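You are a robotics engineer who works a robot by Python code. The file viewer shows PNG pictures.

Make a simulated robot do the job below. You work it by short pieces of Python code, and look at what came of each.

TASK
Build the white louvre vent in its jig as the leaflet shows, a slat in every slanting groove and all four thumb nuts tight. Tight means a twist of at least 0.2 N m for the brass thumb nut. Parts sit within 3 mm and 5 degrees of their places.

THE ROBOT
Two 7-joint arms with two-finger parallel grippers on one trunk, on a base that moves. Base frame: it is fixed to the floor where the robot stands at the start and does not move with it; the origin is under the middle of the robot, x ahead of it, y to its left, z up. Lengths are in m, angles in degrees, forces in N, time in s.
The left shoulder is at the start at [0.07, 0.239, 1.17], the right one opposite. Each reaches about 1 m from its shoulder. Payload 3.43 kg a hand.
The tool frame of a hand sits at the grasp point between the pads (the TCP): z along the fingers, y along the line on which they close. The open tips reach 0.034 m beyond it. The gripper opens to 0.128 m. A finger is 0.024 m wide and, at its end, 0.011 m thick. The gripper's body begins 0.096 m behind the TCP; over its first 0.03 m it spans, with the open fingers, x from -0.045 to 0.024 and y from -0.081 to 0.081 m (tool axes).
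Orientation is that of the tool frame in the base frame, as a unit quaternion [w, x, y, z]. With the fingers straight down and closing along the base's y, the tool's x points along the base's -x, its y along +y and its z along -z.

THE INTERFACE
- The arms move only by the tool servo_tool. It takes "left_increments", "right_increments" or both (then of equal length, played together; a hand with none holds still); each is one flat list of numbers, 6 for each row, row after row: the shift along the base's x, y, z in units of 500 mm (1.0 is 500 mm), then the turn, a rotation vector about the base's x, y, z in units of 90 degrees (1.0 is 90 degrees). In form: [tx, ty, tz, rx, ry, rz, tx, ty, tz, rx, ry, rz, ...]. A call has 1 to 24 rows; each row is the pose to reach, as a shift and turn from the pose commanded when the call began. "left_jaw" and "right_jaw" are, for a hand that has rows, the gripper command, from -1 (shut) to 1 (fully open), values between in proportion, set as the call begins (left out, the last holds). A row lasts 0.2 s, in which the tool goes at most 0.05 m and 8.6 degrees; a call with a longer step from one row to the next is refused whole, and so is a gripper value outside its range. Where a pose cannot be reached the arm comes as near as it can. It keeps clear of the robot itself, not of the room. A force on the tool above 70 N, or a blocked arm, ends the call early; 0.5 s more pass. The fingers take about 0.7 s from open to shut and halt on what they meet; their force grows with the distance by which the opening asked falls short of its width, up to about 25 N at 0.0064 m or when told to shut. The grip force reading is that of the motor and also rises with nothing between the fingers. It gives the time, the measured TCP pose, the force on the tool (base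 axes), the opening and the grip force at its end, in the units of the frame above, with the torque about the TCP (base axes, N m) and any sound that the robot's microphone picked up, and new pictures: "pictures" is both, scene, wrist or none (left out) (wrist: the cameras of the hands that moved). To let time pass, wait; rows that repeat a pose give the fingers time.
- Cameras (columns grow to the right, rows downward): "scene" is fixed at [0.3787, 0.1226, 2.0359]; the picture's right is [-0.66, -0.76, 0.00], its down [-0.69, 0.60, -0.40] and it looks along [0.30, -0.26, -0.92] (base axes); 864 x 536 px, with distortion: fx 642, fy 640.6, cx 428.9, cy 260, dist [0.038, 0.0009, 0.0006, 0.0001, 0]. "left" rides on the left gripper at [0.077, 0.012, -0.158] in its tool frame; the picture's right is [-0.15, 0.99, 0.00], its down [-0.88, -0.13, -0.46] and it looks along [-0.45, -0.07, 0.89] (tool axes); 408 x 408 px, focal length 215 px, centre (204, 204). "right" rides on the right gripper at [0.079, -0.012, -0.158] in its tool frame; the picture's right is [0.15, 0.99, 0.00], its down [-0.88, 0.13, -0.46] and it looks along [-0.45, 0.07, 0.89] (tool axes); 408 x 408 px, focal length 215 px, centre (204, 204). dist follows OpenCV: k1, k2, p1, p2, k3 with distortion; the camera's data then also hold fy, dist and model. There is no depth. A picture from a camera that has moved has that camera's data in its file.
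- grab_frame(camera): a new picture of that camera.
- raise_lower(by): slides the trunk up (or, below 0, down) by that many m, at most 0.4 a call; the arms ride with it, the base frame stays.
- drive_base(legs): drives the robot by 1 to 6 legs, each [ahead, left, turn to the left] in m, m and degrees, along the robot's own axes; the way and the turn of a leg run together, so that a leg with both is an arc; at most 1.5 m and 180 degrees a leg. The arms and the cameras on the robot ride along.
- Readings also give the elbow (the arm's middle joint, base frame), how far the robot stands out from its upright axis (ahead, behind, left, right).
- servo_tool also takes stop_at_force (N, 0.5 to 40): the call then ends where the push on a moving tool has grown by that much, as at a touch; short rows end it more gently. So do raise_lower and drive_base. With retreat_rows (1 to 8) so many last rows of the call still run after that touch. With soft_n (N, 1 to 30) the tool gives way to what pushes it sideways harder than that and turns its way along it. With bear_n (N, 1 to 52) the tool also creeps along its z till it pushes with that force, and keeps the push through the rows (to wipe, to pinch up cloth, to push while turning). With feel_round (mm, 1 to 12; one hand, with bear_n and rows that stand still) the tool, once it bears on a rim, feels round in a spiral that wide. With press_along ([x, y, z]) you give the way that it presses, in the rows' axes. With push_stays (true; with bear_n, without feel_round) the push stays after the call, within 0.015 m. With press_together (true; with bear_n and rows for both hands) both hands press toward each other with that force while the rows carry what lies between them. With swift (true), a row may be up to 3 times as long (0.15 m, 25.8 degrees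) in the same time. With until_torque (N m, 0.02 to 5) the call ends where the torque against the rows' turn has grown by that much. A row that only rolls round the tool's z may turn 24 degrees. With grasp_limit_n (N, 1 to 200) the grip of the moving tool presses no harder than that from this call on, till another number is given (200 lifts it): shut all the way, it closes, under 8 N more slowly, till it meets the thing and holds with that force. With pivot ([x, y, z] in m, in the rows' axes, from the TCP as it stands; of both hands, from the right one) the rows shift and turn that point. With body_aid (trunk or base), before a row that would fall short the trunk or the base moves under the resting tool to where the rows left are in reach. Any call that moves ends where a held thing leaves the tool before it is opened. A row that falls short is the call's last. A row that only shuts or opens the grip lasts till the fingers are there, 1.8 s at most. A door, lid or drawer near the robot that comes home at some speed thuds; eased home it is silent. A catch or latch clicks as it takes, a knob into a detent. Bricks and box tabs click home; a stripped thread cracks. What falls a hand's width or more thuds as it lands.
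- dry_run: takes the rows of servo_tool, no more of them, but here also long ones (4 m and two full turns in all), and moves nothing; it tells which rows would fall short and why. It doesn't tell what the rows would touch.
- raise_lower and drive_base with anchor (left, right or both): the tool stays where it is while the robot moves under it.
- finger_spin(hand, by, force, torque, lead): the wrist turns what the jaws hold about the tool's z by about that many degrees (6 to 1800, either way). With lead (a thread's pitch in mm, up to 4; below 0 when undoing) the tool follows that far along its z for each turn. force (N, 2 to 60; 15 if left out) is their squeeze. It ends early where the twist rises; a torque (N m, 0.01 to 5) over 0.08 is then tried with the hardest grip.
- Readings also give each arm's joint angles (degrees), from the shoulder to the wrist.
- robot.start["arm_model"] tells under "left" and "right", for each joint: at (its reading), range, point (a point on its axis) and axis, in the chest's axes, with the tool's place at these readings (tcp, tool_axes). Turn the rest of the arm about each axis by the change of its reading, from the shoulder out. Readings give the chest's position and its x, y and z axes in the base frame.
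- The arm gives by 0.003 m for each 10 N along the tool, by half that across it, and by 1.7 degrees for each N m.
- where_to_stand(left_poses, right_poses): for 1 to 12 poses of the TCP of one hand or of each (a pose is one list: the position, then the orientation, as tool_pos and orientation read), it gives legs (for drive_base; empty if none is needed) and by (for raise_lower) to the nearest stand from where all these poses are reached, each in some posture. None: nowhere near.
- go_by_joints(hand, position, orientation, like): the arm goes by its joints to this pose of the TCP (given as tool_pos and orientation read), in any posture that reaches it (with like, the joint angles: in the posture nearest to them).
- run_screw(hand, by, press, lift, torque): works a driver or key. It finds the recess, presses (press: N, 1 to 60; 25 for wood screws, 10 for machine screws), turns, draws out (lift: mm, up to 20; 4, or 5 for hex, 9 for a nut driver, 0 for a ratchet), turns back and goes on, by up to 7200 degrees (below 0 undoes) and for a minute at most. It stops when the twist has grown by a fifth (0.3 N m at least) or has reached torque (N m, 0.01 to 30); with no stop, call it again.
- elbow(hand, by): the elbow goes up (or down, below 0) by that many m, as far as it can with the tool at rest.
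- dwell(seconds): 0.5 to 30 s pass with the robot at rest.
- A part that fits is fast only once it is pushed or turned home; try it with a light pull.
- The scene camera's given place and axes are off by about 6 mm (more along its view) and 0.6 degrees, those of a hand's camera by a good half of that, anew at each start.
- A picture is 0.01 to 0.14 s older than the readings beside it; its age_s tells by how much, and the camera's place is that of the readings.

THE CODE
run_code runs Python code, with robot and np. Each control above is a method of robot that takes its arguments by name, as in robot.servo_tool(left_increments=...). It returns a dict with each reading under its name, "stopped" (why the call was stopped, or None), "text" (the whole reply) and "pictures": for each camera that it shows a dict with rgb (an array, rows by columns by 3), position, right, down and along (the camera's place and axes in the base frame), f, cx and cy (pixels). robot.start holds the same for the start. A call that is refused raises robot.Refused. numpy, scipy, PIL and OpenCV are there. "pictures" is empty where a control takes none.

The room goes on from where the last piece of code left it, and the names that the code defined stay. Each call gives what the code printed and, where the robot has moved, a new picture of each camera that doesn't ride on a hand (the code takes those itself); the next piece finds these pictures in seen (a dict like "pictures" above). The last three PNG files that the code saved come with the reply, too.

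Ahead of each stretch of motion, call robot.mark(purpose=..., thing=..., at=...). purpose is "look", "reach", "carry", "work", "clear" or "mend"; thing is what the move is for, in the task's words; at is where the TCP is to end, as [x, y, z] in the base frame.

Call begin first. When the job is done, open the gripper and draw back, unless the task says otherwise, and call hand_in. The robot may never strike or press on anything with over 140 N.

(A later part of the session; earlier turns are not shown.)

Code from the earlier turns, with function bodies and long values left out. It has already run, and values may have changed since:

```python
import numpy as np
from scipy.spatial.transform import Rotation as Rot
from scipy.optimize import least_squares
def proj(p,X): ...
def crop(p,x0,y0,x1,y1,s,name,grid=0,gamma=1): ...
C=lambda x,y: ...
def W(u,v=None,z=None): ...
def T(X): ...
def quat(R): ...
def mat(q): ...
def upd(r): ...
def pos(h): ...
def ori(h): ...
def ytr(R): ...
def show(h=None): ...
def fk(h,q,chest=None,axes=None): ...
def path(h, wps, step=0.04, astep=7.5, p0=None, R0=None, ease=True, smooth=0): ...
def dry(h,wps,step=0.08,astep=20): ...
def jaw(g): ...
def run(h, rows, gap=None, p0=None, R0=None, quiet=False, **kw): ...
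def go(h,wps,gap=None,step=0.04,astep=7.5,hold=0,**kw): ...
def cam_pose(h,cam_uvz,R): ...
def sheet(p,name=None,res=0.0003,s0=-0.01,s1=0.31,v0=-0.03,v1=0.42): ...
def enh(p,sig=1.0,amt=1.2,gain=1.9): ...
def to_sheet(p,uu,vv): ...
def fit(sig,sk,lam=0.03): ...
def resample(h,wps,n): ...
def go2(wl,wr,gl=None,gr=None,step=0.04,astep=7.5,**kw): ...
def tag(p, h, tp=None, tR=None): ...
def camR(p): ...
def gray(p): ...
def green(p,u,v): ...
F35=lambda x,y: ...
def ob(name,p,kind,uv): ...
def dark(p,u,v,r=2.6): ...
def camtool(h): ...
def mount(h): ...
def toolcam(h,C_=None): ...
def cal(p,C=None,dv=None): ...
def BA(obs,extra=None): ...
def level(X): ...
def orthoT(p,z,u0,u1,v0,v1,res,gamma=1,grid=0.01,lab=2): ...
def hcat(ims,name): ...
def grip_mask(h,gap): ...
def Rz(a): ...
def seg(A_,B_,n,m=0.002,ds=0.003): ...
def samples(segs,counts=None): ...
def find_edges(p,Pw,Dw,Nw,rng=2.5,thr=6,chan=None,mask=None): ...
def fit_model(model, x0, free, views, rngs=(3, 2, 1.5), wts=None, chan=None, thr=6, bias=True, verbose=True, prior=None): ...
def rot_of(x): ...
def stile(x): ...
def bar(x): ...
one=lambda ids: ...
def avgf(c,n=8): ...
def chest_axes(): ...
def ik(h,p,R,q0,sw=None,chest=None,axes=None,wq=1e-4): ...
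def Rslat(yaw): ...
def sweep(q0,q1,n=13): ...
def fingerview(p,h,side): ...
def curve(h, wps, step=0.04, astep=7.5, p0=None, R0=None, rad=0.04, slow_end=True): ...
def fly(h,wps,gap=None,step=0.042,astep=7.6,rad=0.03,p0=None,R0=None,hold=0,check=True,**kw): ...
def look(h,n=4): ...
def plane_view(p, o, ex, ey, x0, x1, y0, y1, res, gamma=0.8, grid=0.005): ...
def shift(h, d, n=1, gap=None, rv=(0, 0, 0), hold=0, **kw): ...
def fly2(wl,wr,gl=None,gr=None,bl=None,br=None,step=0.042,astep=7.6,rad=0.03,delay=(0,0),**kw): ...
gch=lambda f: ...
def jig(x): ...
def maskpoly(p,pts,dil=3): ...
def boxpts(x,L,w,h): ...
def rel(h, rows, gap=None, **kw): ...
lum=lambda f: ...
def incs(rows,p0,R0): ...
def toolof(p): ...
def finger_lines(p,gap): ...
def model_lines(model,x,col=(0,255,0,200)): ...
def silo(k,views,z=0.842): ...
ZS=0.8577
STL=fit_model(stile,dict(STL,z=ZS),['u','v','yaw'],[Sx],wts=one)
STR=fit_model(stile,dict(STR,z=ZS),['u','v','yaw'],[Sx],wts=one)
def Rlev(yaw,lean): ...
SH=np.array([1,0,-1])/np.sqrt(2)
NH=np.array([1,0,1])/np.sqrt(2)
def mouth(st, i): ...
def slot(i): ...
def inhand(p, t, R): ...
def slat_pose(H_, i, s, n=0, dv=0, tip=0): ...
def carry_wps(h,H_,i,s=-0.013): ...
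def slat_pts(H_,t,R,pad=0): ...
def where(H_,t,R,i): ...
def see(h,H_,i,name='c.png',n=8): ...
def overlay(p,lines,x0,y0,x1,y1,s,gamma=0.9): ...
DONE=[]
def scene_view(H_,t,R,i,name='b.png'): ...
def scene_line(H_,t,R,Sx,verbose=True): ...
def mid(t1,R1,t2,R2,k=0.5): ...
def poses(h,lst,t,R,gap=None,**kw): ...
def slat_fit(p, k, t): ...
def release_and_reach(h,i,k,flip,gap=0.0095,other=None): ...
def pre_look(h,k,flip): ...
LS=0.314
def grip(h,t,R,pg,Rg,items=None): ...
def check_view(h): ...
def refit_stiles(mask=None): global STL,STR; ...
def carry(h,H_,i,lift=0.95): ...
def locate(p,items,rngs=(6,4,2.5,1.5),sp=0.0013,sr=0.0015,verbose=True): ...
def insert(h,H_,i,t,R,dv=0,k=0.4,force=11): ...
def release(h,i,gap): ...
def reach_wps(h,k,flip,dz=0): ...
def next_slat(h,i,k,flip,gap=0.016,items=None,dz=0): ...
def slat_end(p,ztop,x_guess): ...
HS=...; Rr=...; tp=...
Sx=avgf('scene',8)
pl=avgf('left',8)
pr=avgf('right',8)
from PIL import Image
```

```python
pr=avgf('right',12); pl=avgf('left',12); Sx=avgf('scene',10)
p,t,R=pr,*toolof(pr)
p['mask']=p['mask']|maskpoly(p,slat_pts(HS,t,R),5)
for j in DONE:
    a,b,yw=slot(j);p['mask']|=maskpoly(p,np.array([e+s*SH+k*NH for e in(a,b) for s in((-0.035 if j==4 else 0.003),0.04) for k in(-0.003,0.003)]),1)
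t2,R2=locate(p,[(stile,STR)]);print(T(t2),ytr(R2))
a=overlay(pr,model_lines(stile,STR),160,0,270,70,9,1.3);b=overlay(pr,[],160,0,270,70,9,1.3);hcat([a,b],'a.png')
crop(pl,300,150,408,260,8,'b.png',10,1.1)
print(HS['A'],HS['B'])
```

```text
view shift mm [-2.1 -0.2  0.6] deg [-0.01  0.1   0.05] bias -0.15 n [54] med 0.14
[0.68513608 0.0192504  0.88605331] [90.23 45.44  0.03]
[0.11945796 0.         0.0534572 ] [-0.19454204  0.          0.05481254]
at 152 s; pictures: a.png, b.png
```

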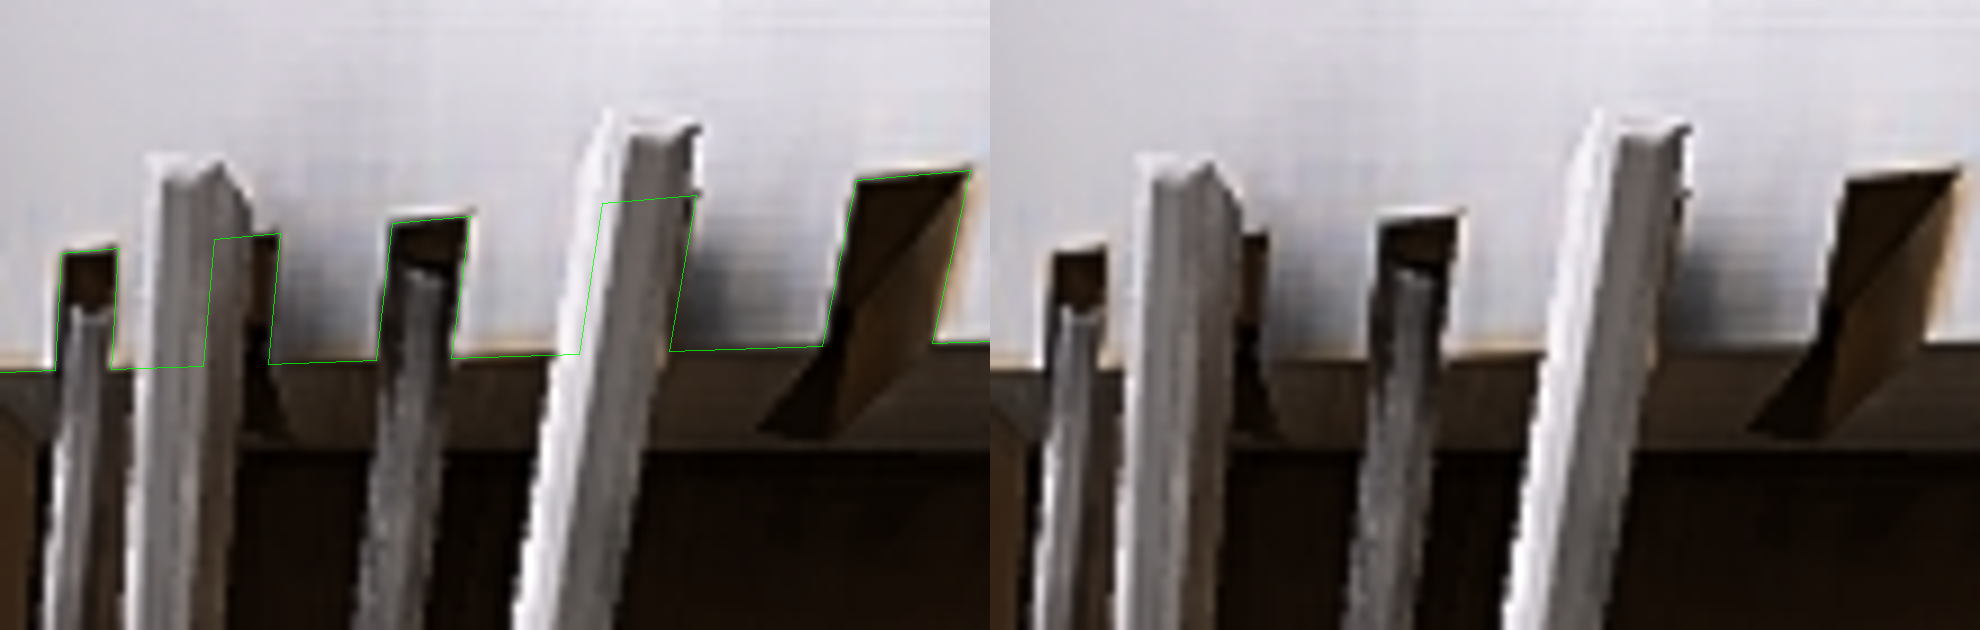

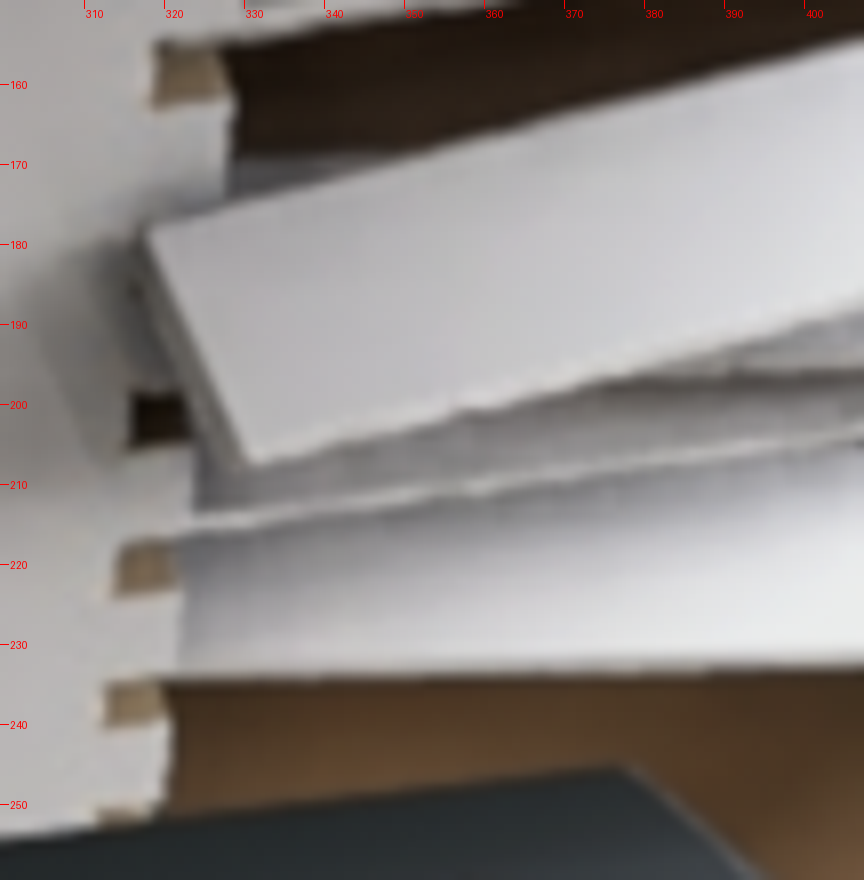

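```python
robot.mark(purpose='mend',thing='slat 7 into its right groove',at=list(W(T(pos('right'))+0.024*SH+[0,0.002,0])))
V=np.array([0,1.,0])
rows=[(-0.0006*SH+0.0003*NH+V*d,(0,0,0)) for d in (0.001,0.002,0.0028,0.0034,0.0034,0.0034)]
rel('right',rows,stop_at_force=9);show('right')
pr=avgf('right',10)
a=overlay(pr,[],160,0,270,70,9,1.3);a.save('a.png')
```

```text
right uvz [0.6849 0.0224 0.8866] yaw,tilt,roll [89.89 45.16 -0.14] F [-0.5 -1.9 -1. ] M [-0.18 -0.   -0.01] gap 0.0049 g 24.8 
   q [96.7, -5.2, -115.9, 130.5, 47.8, -100.8, 51.0] elbow [ 0.716 -0.211  1.198]
t 153.8 stopped None chest [ 0.225 -0.038  1.164]
at 154 s; pictures: scene, a.png
```

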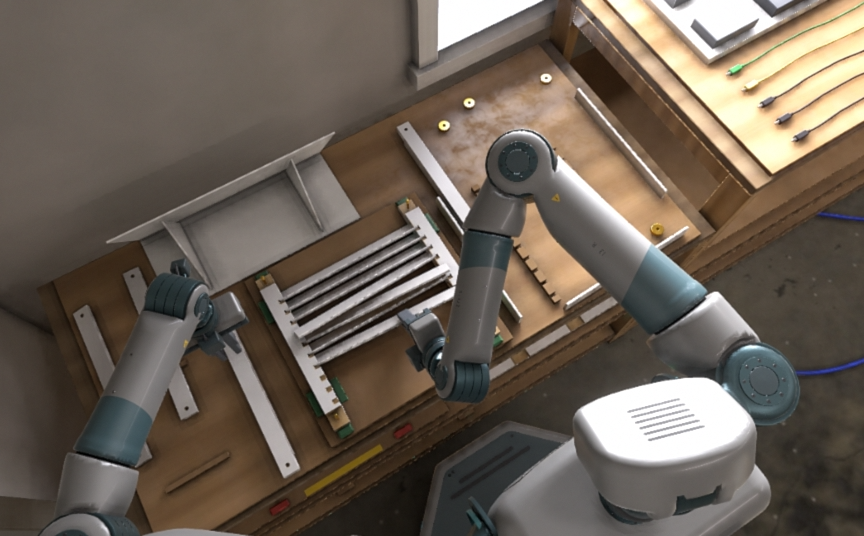

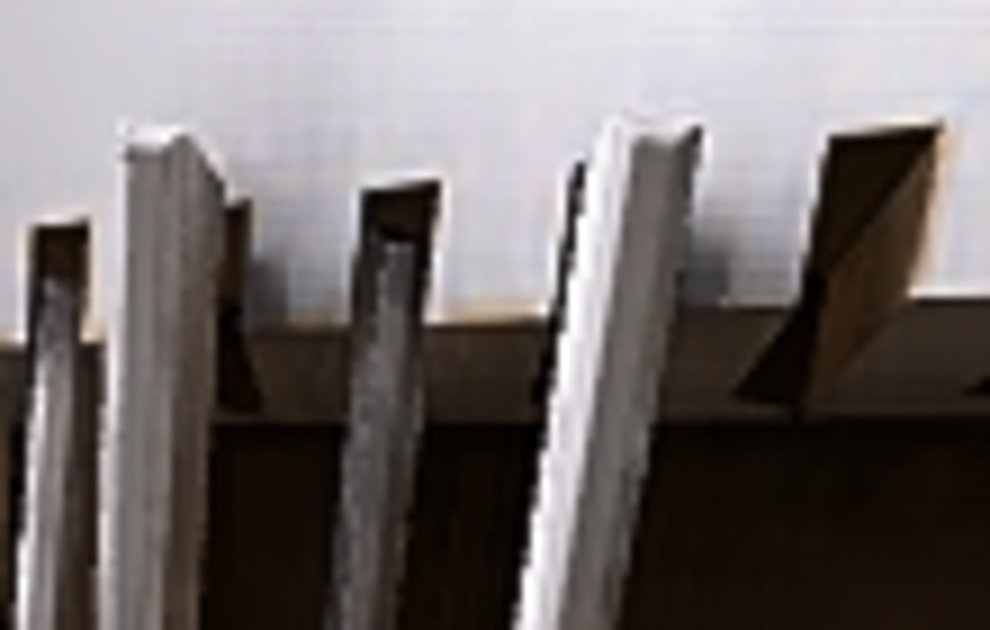

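```python
def swiv(H_,th,dx=0,dz=0):
    c=np.array([0,0,0.027]);Rm=Rot.from_euler('y',th,degrees=True).as_matrix()
    return dict(H_,A=c+Rm@(H_['A']-c)+[dx,0,dz],B=c+Rm@(H_['B']-c)+[dx,0,dz],w=Rm@np.array([0,0,0.033]))
def slat_pts(H_,t,R,pad=0):
    a,b=H_['A'],H_['B'];w=H_.get('w',np.array([0,0,0.033]));return T(t+np.array([p-k*w+[0,s*0.003,0] for p in(a,b) for k in(0,1) for s in(1,-1)])@R.T)
def boxl(P_,col=(255,0,0,200)):
    P_=W(P_);return [(P_[[0,1,3,2,0]],col),(P_[[4,5,7,6,4]],col)]+[(P_[[k,k+4]],col) for k in range(4)]
H7=swiv(HS,7)
p,t,R=pr,*toolof(pr)
p['mask']=p['mask']|maskpoly(p,slat_pts(H7,t,R),3)
for j in DONE:
    a,b,yw=slot(j);p['mask']|=maskpoly(p,np.array([e+s*SH+k*NH for e in(a,b) for s in((-0.035 if j==4 else 0.003),0.04) for k in(-0.003,0.003)]),1)
t2,R2=locate(p,[(stile,STR)]);print(T(t2),ytr(R2));where(H7,t2,R2,6)
a=overlay(pr,model_lines(stile,STR)+boxl(slat_pts(H7,t2,R2)),205,0,255,60,16,1.3);b=overlay(pr,[],205,0,255,60,16,1.3);hcat([a,b],'a.png')
pl=avgf('left',8);Sx=avgf('scene',10)
a=overlay(pl,model_lines(stile,STL)+boxl(slat_pts(H7,t2,R2)),300,190,408,260,9,1.1);a.save('b.png')
scene_view(H7,t2,R2,6,'c.png');
```

```text
view shift mm [-2.2 -1.4 -0.2] deg [-0.05  0.29 -0.05] bias -0.15 n [49] med 0.13
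[0.6836441  0.02140638 0.88561045] [89.78 44.97  0.04]
  end A: s -0.3 n -0.1 play 1.6  end B: s 38.8 n 0.9 play 3.3
at 154 s; pictures: a.png, b.png, c.png
```

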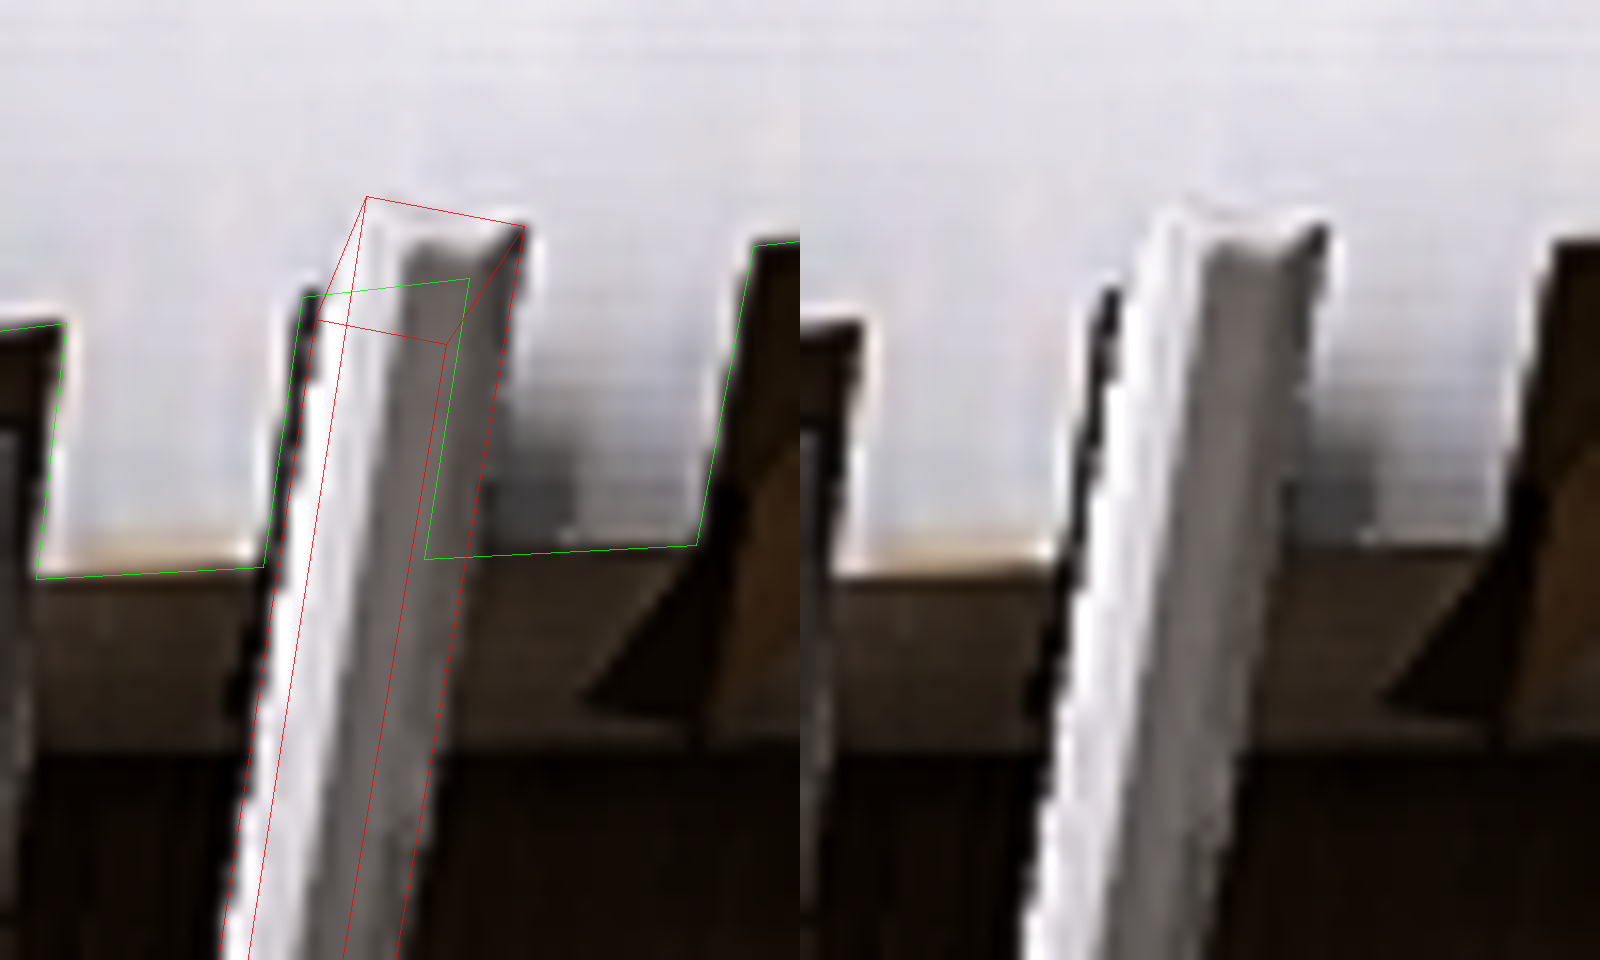

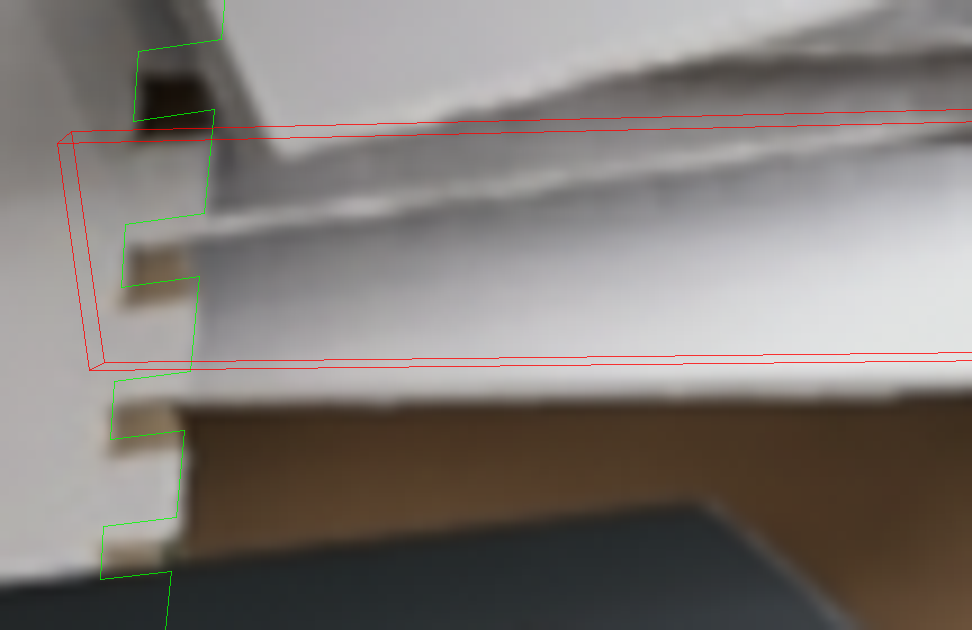

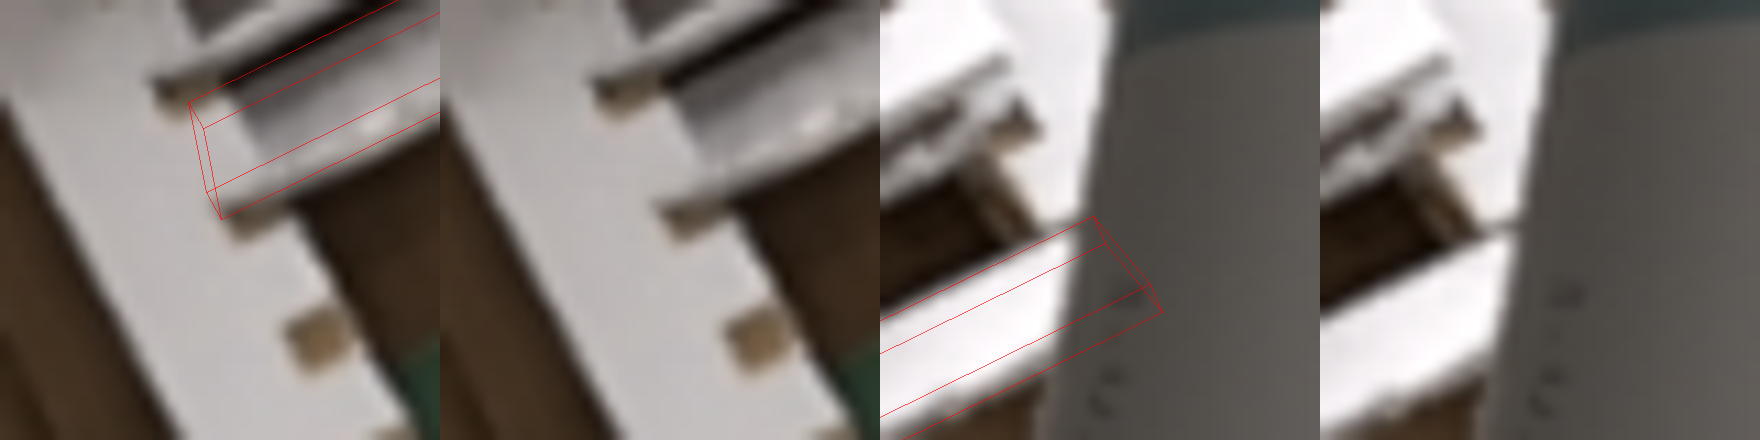

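```python
robot.mark(purpose='work',thing='slat 7 into its grooves',at=list(W(T(pos('right'))+0.024*SH)))
p0=pos('right')
rows=[(s*SH+n*NH+V*d,(0,0,0)) for s,n,d in ((0.0012,-0.0006,0),(0.003,-0.0009,0),(0.005,-0.0008,-0.0002),(0.008,-0.0005,-0.0005),(0.012,-0.0003,-0.0008),(0.016,0,-0.001),(0.02,0,-0.0012),(0.023,0,-0.0012),(0.0255,0,-0.0012))]
rel('right',rows,stop_at_force=12);show('right');print('moved',T(pos('right')-p0)@SH)
check_view('right')
```

```text
right uvz [0.702  0.0218 0.8696] yaw,tilt,roll [90.46 45.27  0.81] F [-1.9 -0.7  3.7] M [ 0.19 -0.02  0.26] gap 0.0049 g 25.3 
   q [95.5, -3.8, -118.1, 128.4, 44.4, -97.9, 49.3] elbow [ 0.716 -0.221  1.189]
t 156.1 stopped None chest [ 0.225 -0.038  1.164]
moved 0.024077665260912103
at 156 s; pictures: scene, c.png
```

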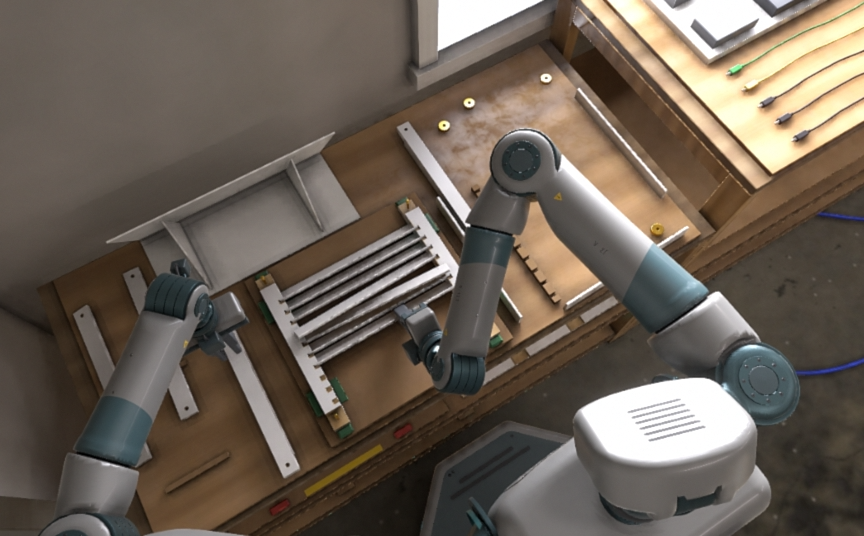

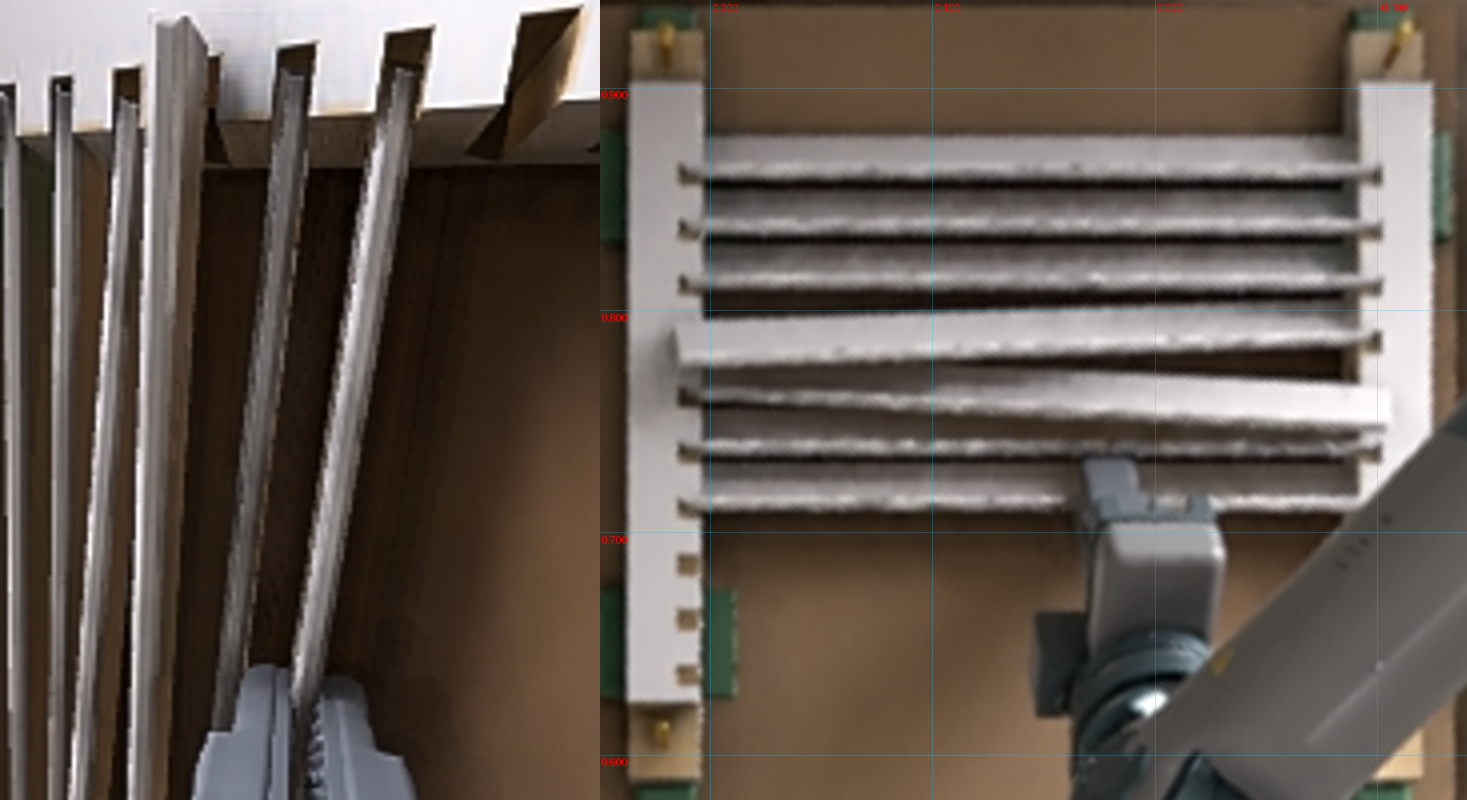

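```python
pr=avgf('right',12); pl=avgf('left',12); Sx=avgf('scene',12)
t_=T(pos('right'));print('tip s',(t_-slot(6)[0])@SH+0.034,'n',(t_-slot(6)[0])@NH)
crop(pr,140,0,230,120,9,'a.png',10,1.2)
crop(Sx,280,225,470,370,9,'b.png',10,1.2);
```

```text
tip s 0.019204298566010865 n 0.002033439958250722
at 156 s; pictures: a.png, b.png
```

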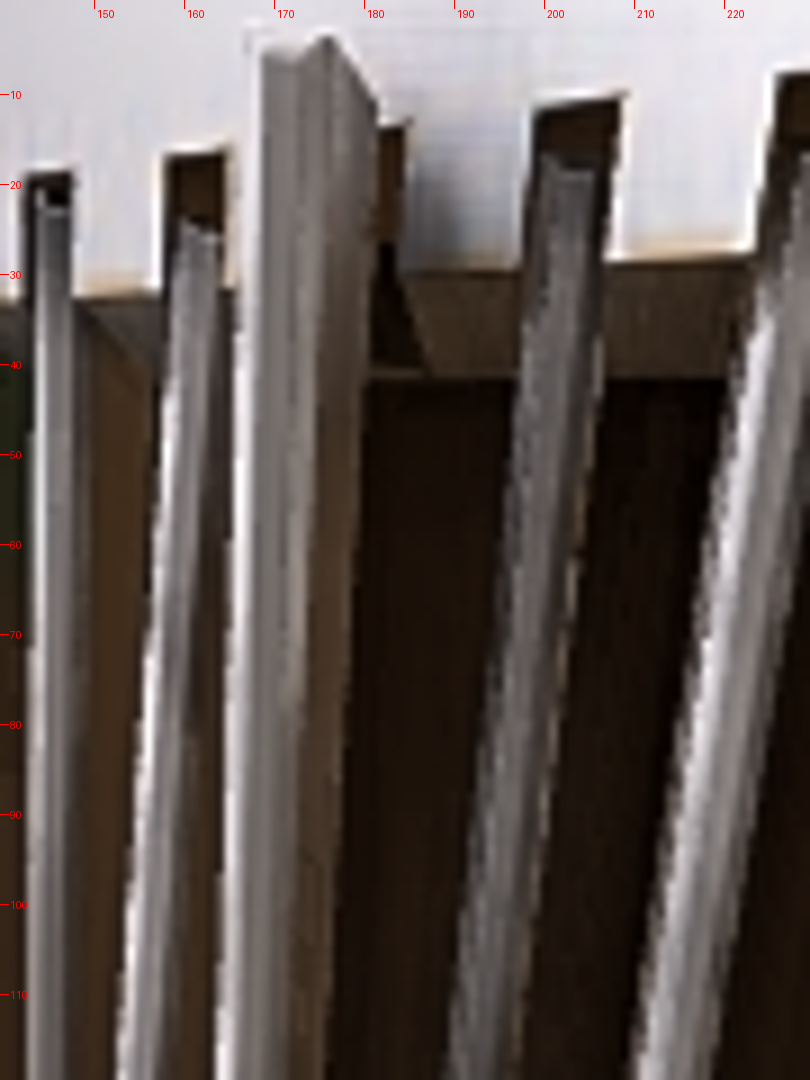

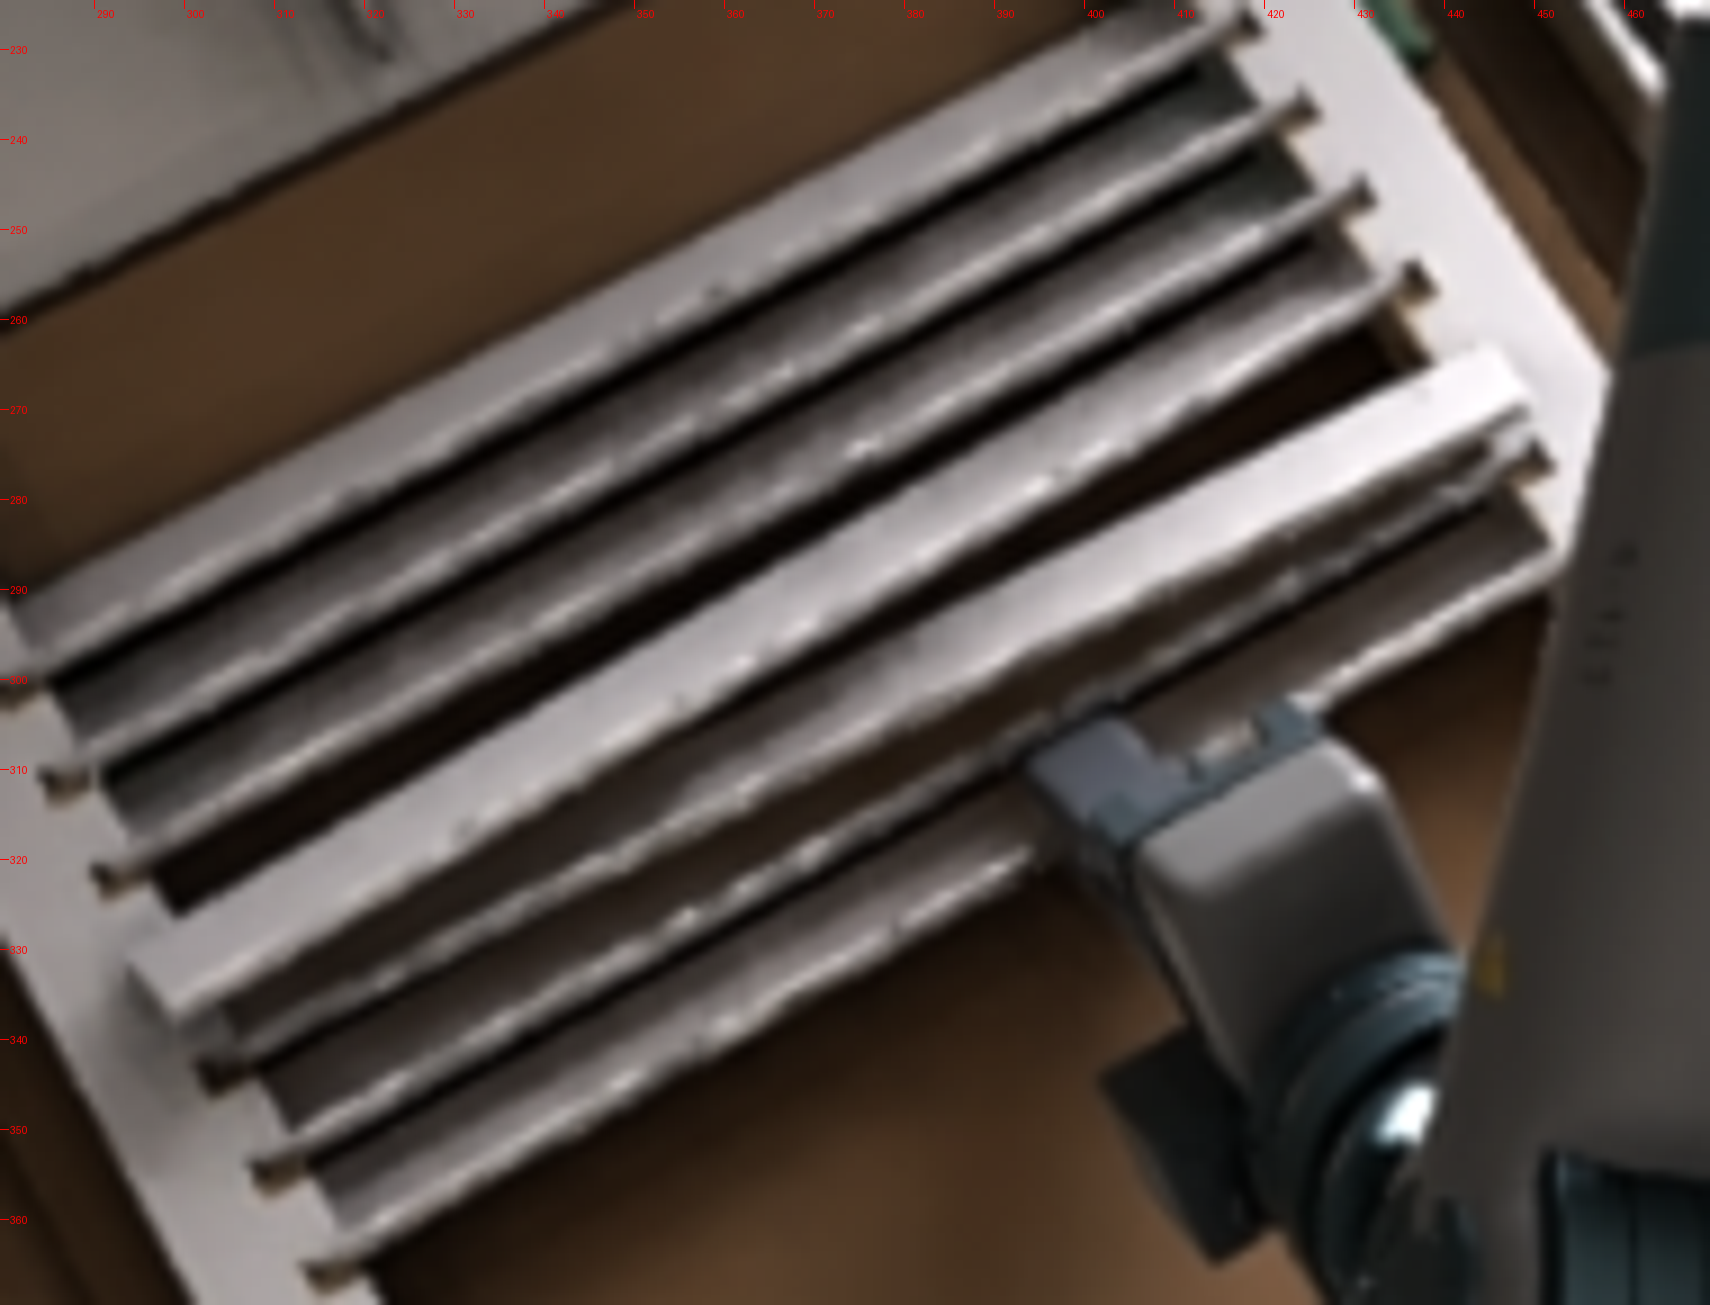

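```python
def slatbox(i,x):
    # x: vc,sA,sB,nA,nB (mm), lean(deg); returns 8 corners: [A/B][lead/trail][upper/lower]
    a,b,yw=slot(i);A_=a+(x[1]*SH+x[3]*NH)/1000;B_=b+(x[2]*SH+x[4]*NH)/1000;d=(B_-A_)/np.linalg.norm(B_-A_);c=(A_+B_)/2+d*x[0]/1000
    n=NH-d*(d@NH);n/=np.linalg.norm(n);n=Rot.from_rotvec(d*np.radians(x[5])).apply(n);w=np.cross(d,n);w*=np.sign(w@SH)
    return np.array([c+e*LS/2*d-k*0.033*w+s*0.003*n for e in(-1,1) for k in(0,1) for s in(1,-1)])
X3=np.array([3,38,-2,0,2,0.]);X4=np.array([-2,-1,38,3,0,0.])
def slatmasks(p,boxes):
    for P_ in boxes:p['mask']=p['mask']|maskpoly(p,P_,2)
boxes=[slatbox(j,[0,38,38,0,0,0]) for j in (0,1,2,5,6)]+[slatbox(3,X3),slatbox(4,X4)]
slatmasks(pr,boxes);tr_,Rr_=locate(pr,[(stile,STR)]);print(T(tr_),ytr(Rr_))
slatmasks(pl,boxes[-2:]);tl_,Rl_=locate(pl,[(stile,STL)]);print(T(tl_),ytr(Rl_))
def showfit():
    L=boxl(slatbox(3,X3))+boxl(slatbox(4,X4),(0,120,255,220))+boxl(slatbox(5,[0,38,38,0,0,0]),(255,255,0,160))+boxl(slatbox(2,[0,38,38,0,0,0]),(255,255,0,160))
    hcat([overlay(pr,L+model_lines(stile,STR),138,0,215,110,9,1.2),overlay(pl,L+model_lines(stile,STL),305,130,408,240,9,1.1)],'a.png')
    overlay(Sx,L,280,240,470,360,9,1.2).save('b.png')
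showfit()
```

```text
view shift mm [-2.3 -0.6 -0.4] deg [-0.01  0.11  0.04] bias -0.06 n [34] med 0.12
[0.70054393 0.02027689 0.86850949] [90.49 45.05  0.98]
view shift mm [ 2.  -0.1 -2.1] deg [-0.01  0.06  0.17] bias 0.02 n [92] med 0.09
[0.81121786 0.33196794 0.92008153] [179.05  -0.25   0.45]
at 156 s; pictures: a.png, b.png
```

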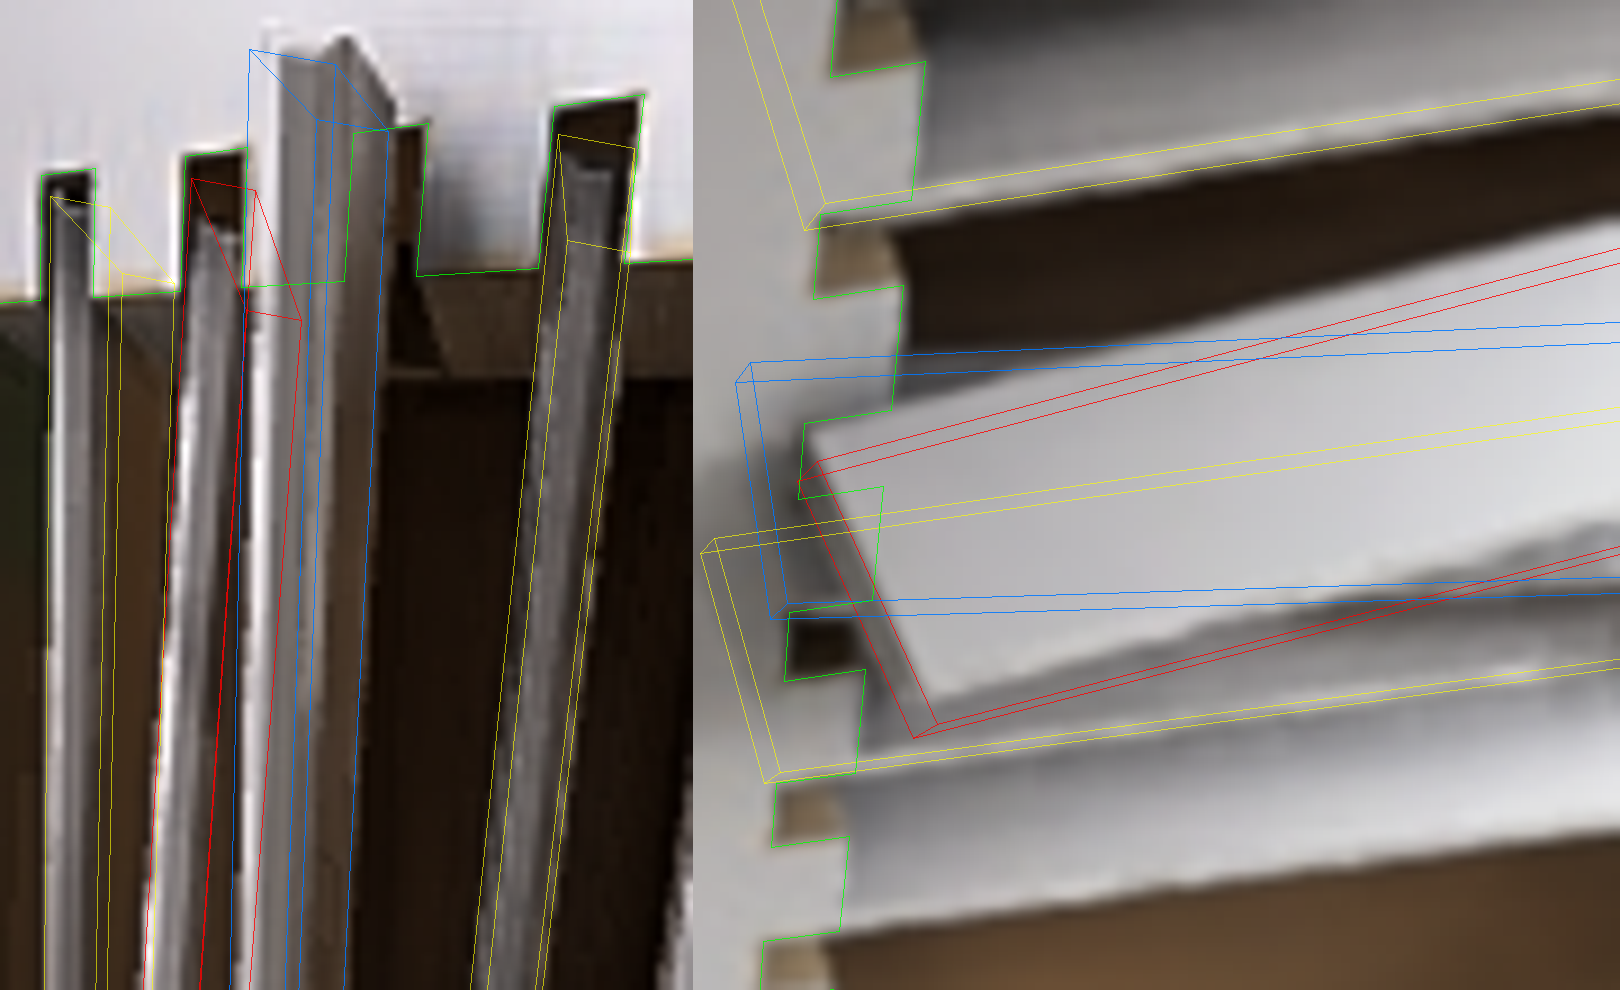

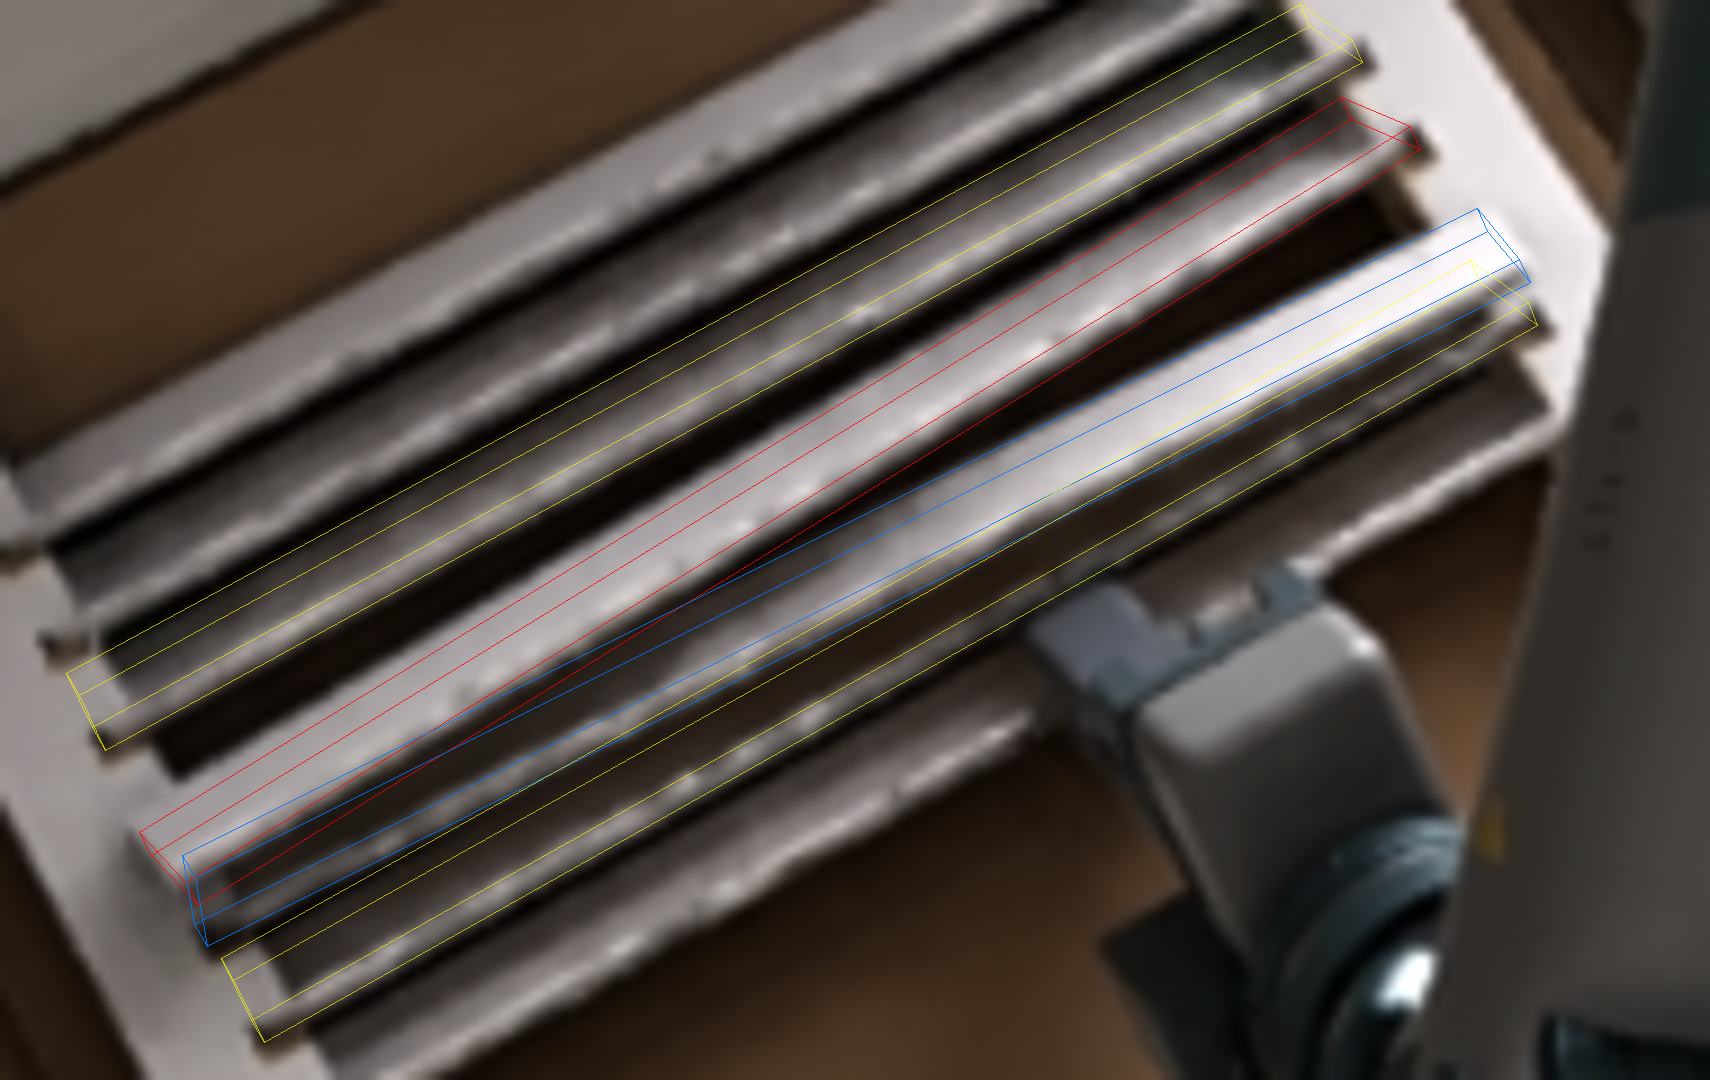

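```python
def fitbox(i,x0,pts,lns,prior):
    def f(x):
        P_=W(slatbox(i,x));r=[]
        for p,k,uv in pts:r+=list((proj(cal(p),P_[k])[0]-uv)/0.5)
        for p,k,l,uv in lns:
            a,b=proj(cal(p),np.array([P_[k],P_[k]+(P_[l]-P_[k])*0.3]));d=(b-a)/np.linalg.norm(b-a);r.append((d[0]*(uv[1]-a[1])-d[1]*(uv[0]-a[0]))/0.5)
        return np.r_[r,[(x[k]-m)/s for k,m,s in prior]]
    s=least_squares(f,x0);print(s.x.round(1),s.fun.round(1),np.sqrt(np.diag(np.linalg.inv(s.jac.T@s.jac))).round(1));
    P_=slatbox(i,s.x);a,b,_=slot(i)
    for k in range(8):
        m=a if k<4 else b;d=P_[k]-m;print('   ','AB'[k//4],['lead','trail'][k//2%2],['up','lo'][k%2],'s %.1f n %.1f play %.1f z %.1f'%(d@SH*1e3,d@NH*1e3,d[1]*1e3*(1 if k<4 else -1),d[2]*1e3))
    return s.x
X3=fitbox(3,X3,[(pl,4,(317.5,177.5)),(pl,6,(330.6,207.6)),(Sx,4,(293.9,330.4)),(Sx,6,(298.9,337.1)),(pr,2,(159.7,23.4))],[(pl,4,0,(407.5,153.6)),(pl,6,2,(407.5,187.3)),(pr,2,6,(153.4,109))],[(1,38,3),(3,0,0.5),(5,0,3)])
X4=fitbox(4,X4,[(pr,3,(175.9,3.4)),(pr,1,(181.7,11.5)),(Sx,0,(444.8,262.3))],[(pr,1,5,(176.6,109)),(pr,2,6,(164.2,109)),(pl,6,2,(405.3,193.4))],[(2,38,3),(4,0,0.5),(5,0,3)])
showfit()
```

```text
[ 4.7 41.6  0.4  0.3  5.1 -1.1] [-0.4  0.9 -0.1 -0.3 -1.2  0.7 -0.6 -1.3  0.1 -0.9 -0.4  0.3  0.8  1.2  0.5 -0.4] [0.3 1.1 0.3 0.4 0.7 0.9]
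    A lead up s 40.6 n 3.4 play 7.2 z -26.3
    A lead lo s 40.7 n -2.6 play 7.3 z -30.6
    A trail up s 7.9 n 2.8 play 3.0 z -3.6
    A trail lo s 8.0 n -3.2 play 3.1 z -7.9
    B lead up s 0.1 n 8.1 play -2.1 z 5.7
    B lead lo s 0.2 n 2.1 play -2.2 z 1.4
    B trail up s -32.7 n 7.5 play 2.1 z 28.4
    B trail lo s -32.6 n 1.5 play 2.0 z 24.1
[-3.7 -0.5 38.5  2.4 -0.1 -0. ] [ 0.5 -0.   0.2 -0.1 -0.7  0.4 -0.5 -0.6  0.   0.2 -0.3 -0. ] [0.2 1.6 1.  0.3 0.5 0.6]
    A lead up s -0.6 n 5.4 play -1.3 z 4.2
    A lead lo s -0.6 n -0.6 play -1.3 z -0.0
    A trail up s -33.4 n 5.3 play 2.8 z 27.4
    A trail lo s -33.4 n -0.7 play 2.7 z 23.1
    B lead up s 37.7 n 2.9 play 6.1 z -24.6
    B lead lo s 37.7 n -3.1 play 6.1 z -28.8
    B trail up s 4.9 n 2.9 play 2.0 z -1.5
    B trail lo s 4.9 n -3.1 play 2.1 z -5.7
at 156 s; pictures: a.png, b.png
```

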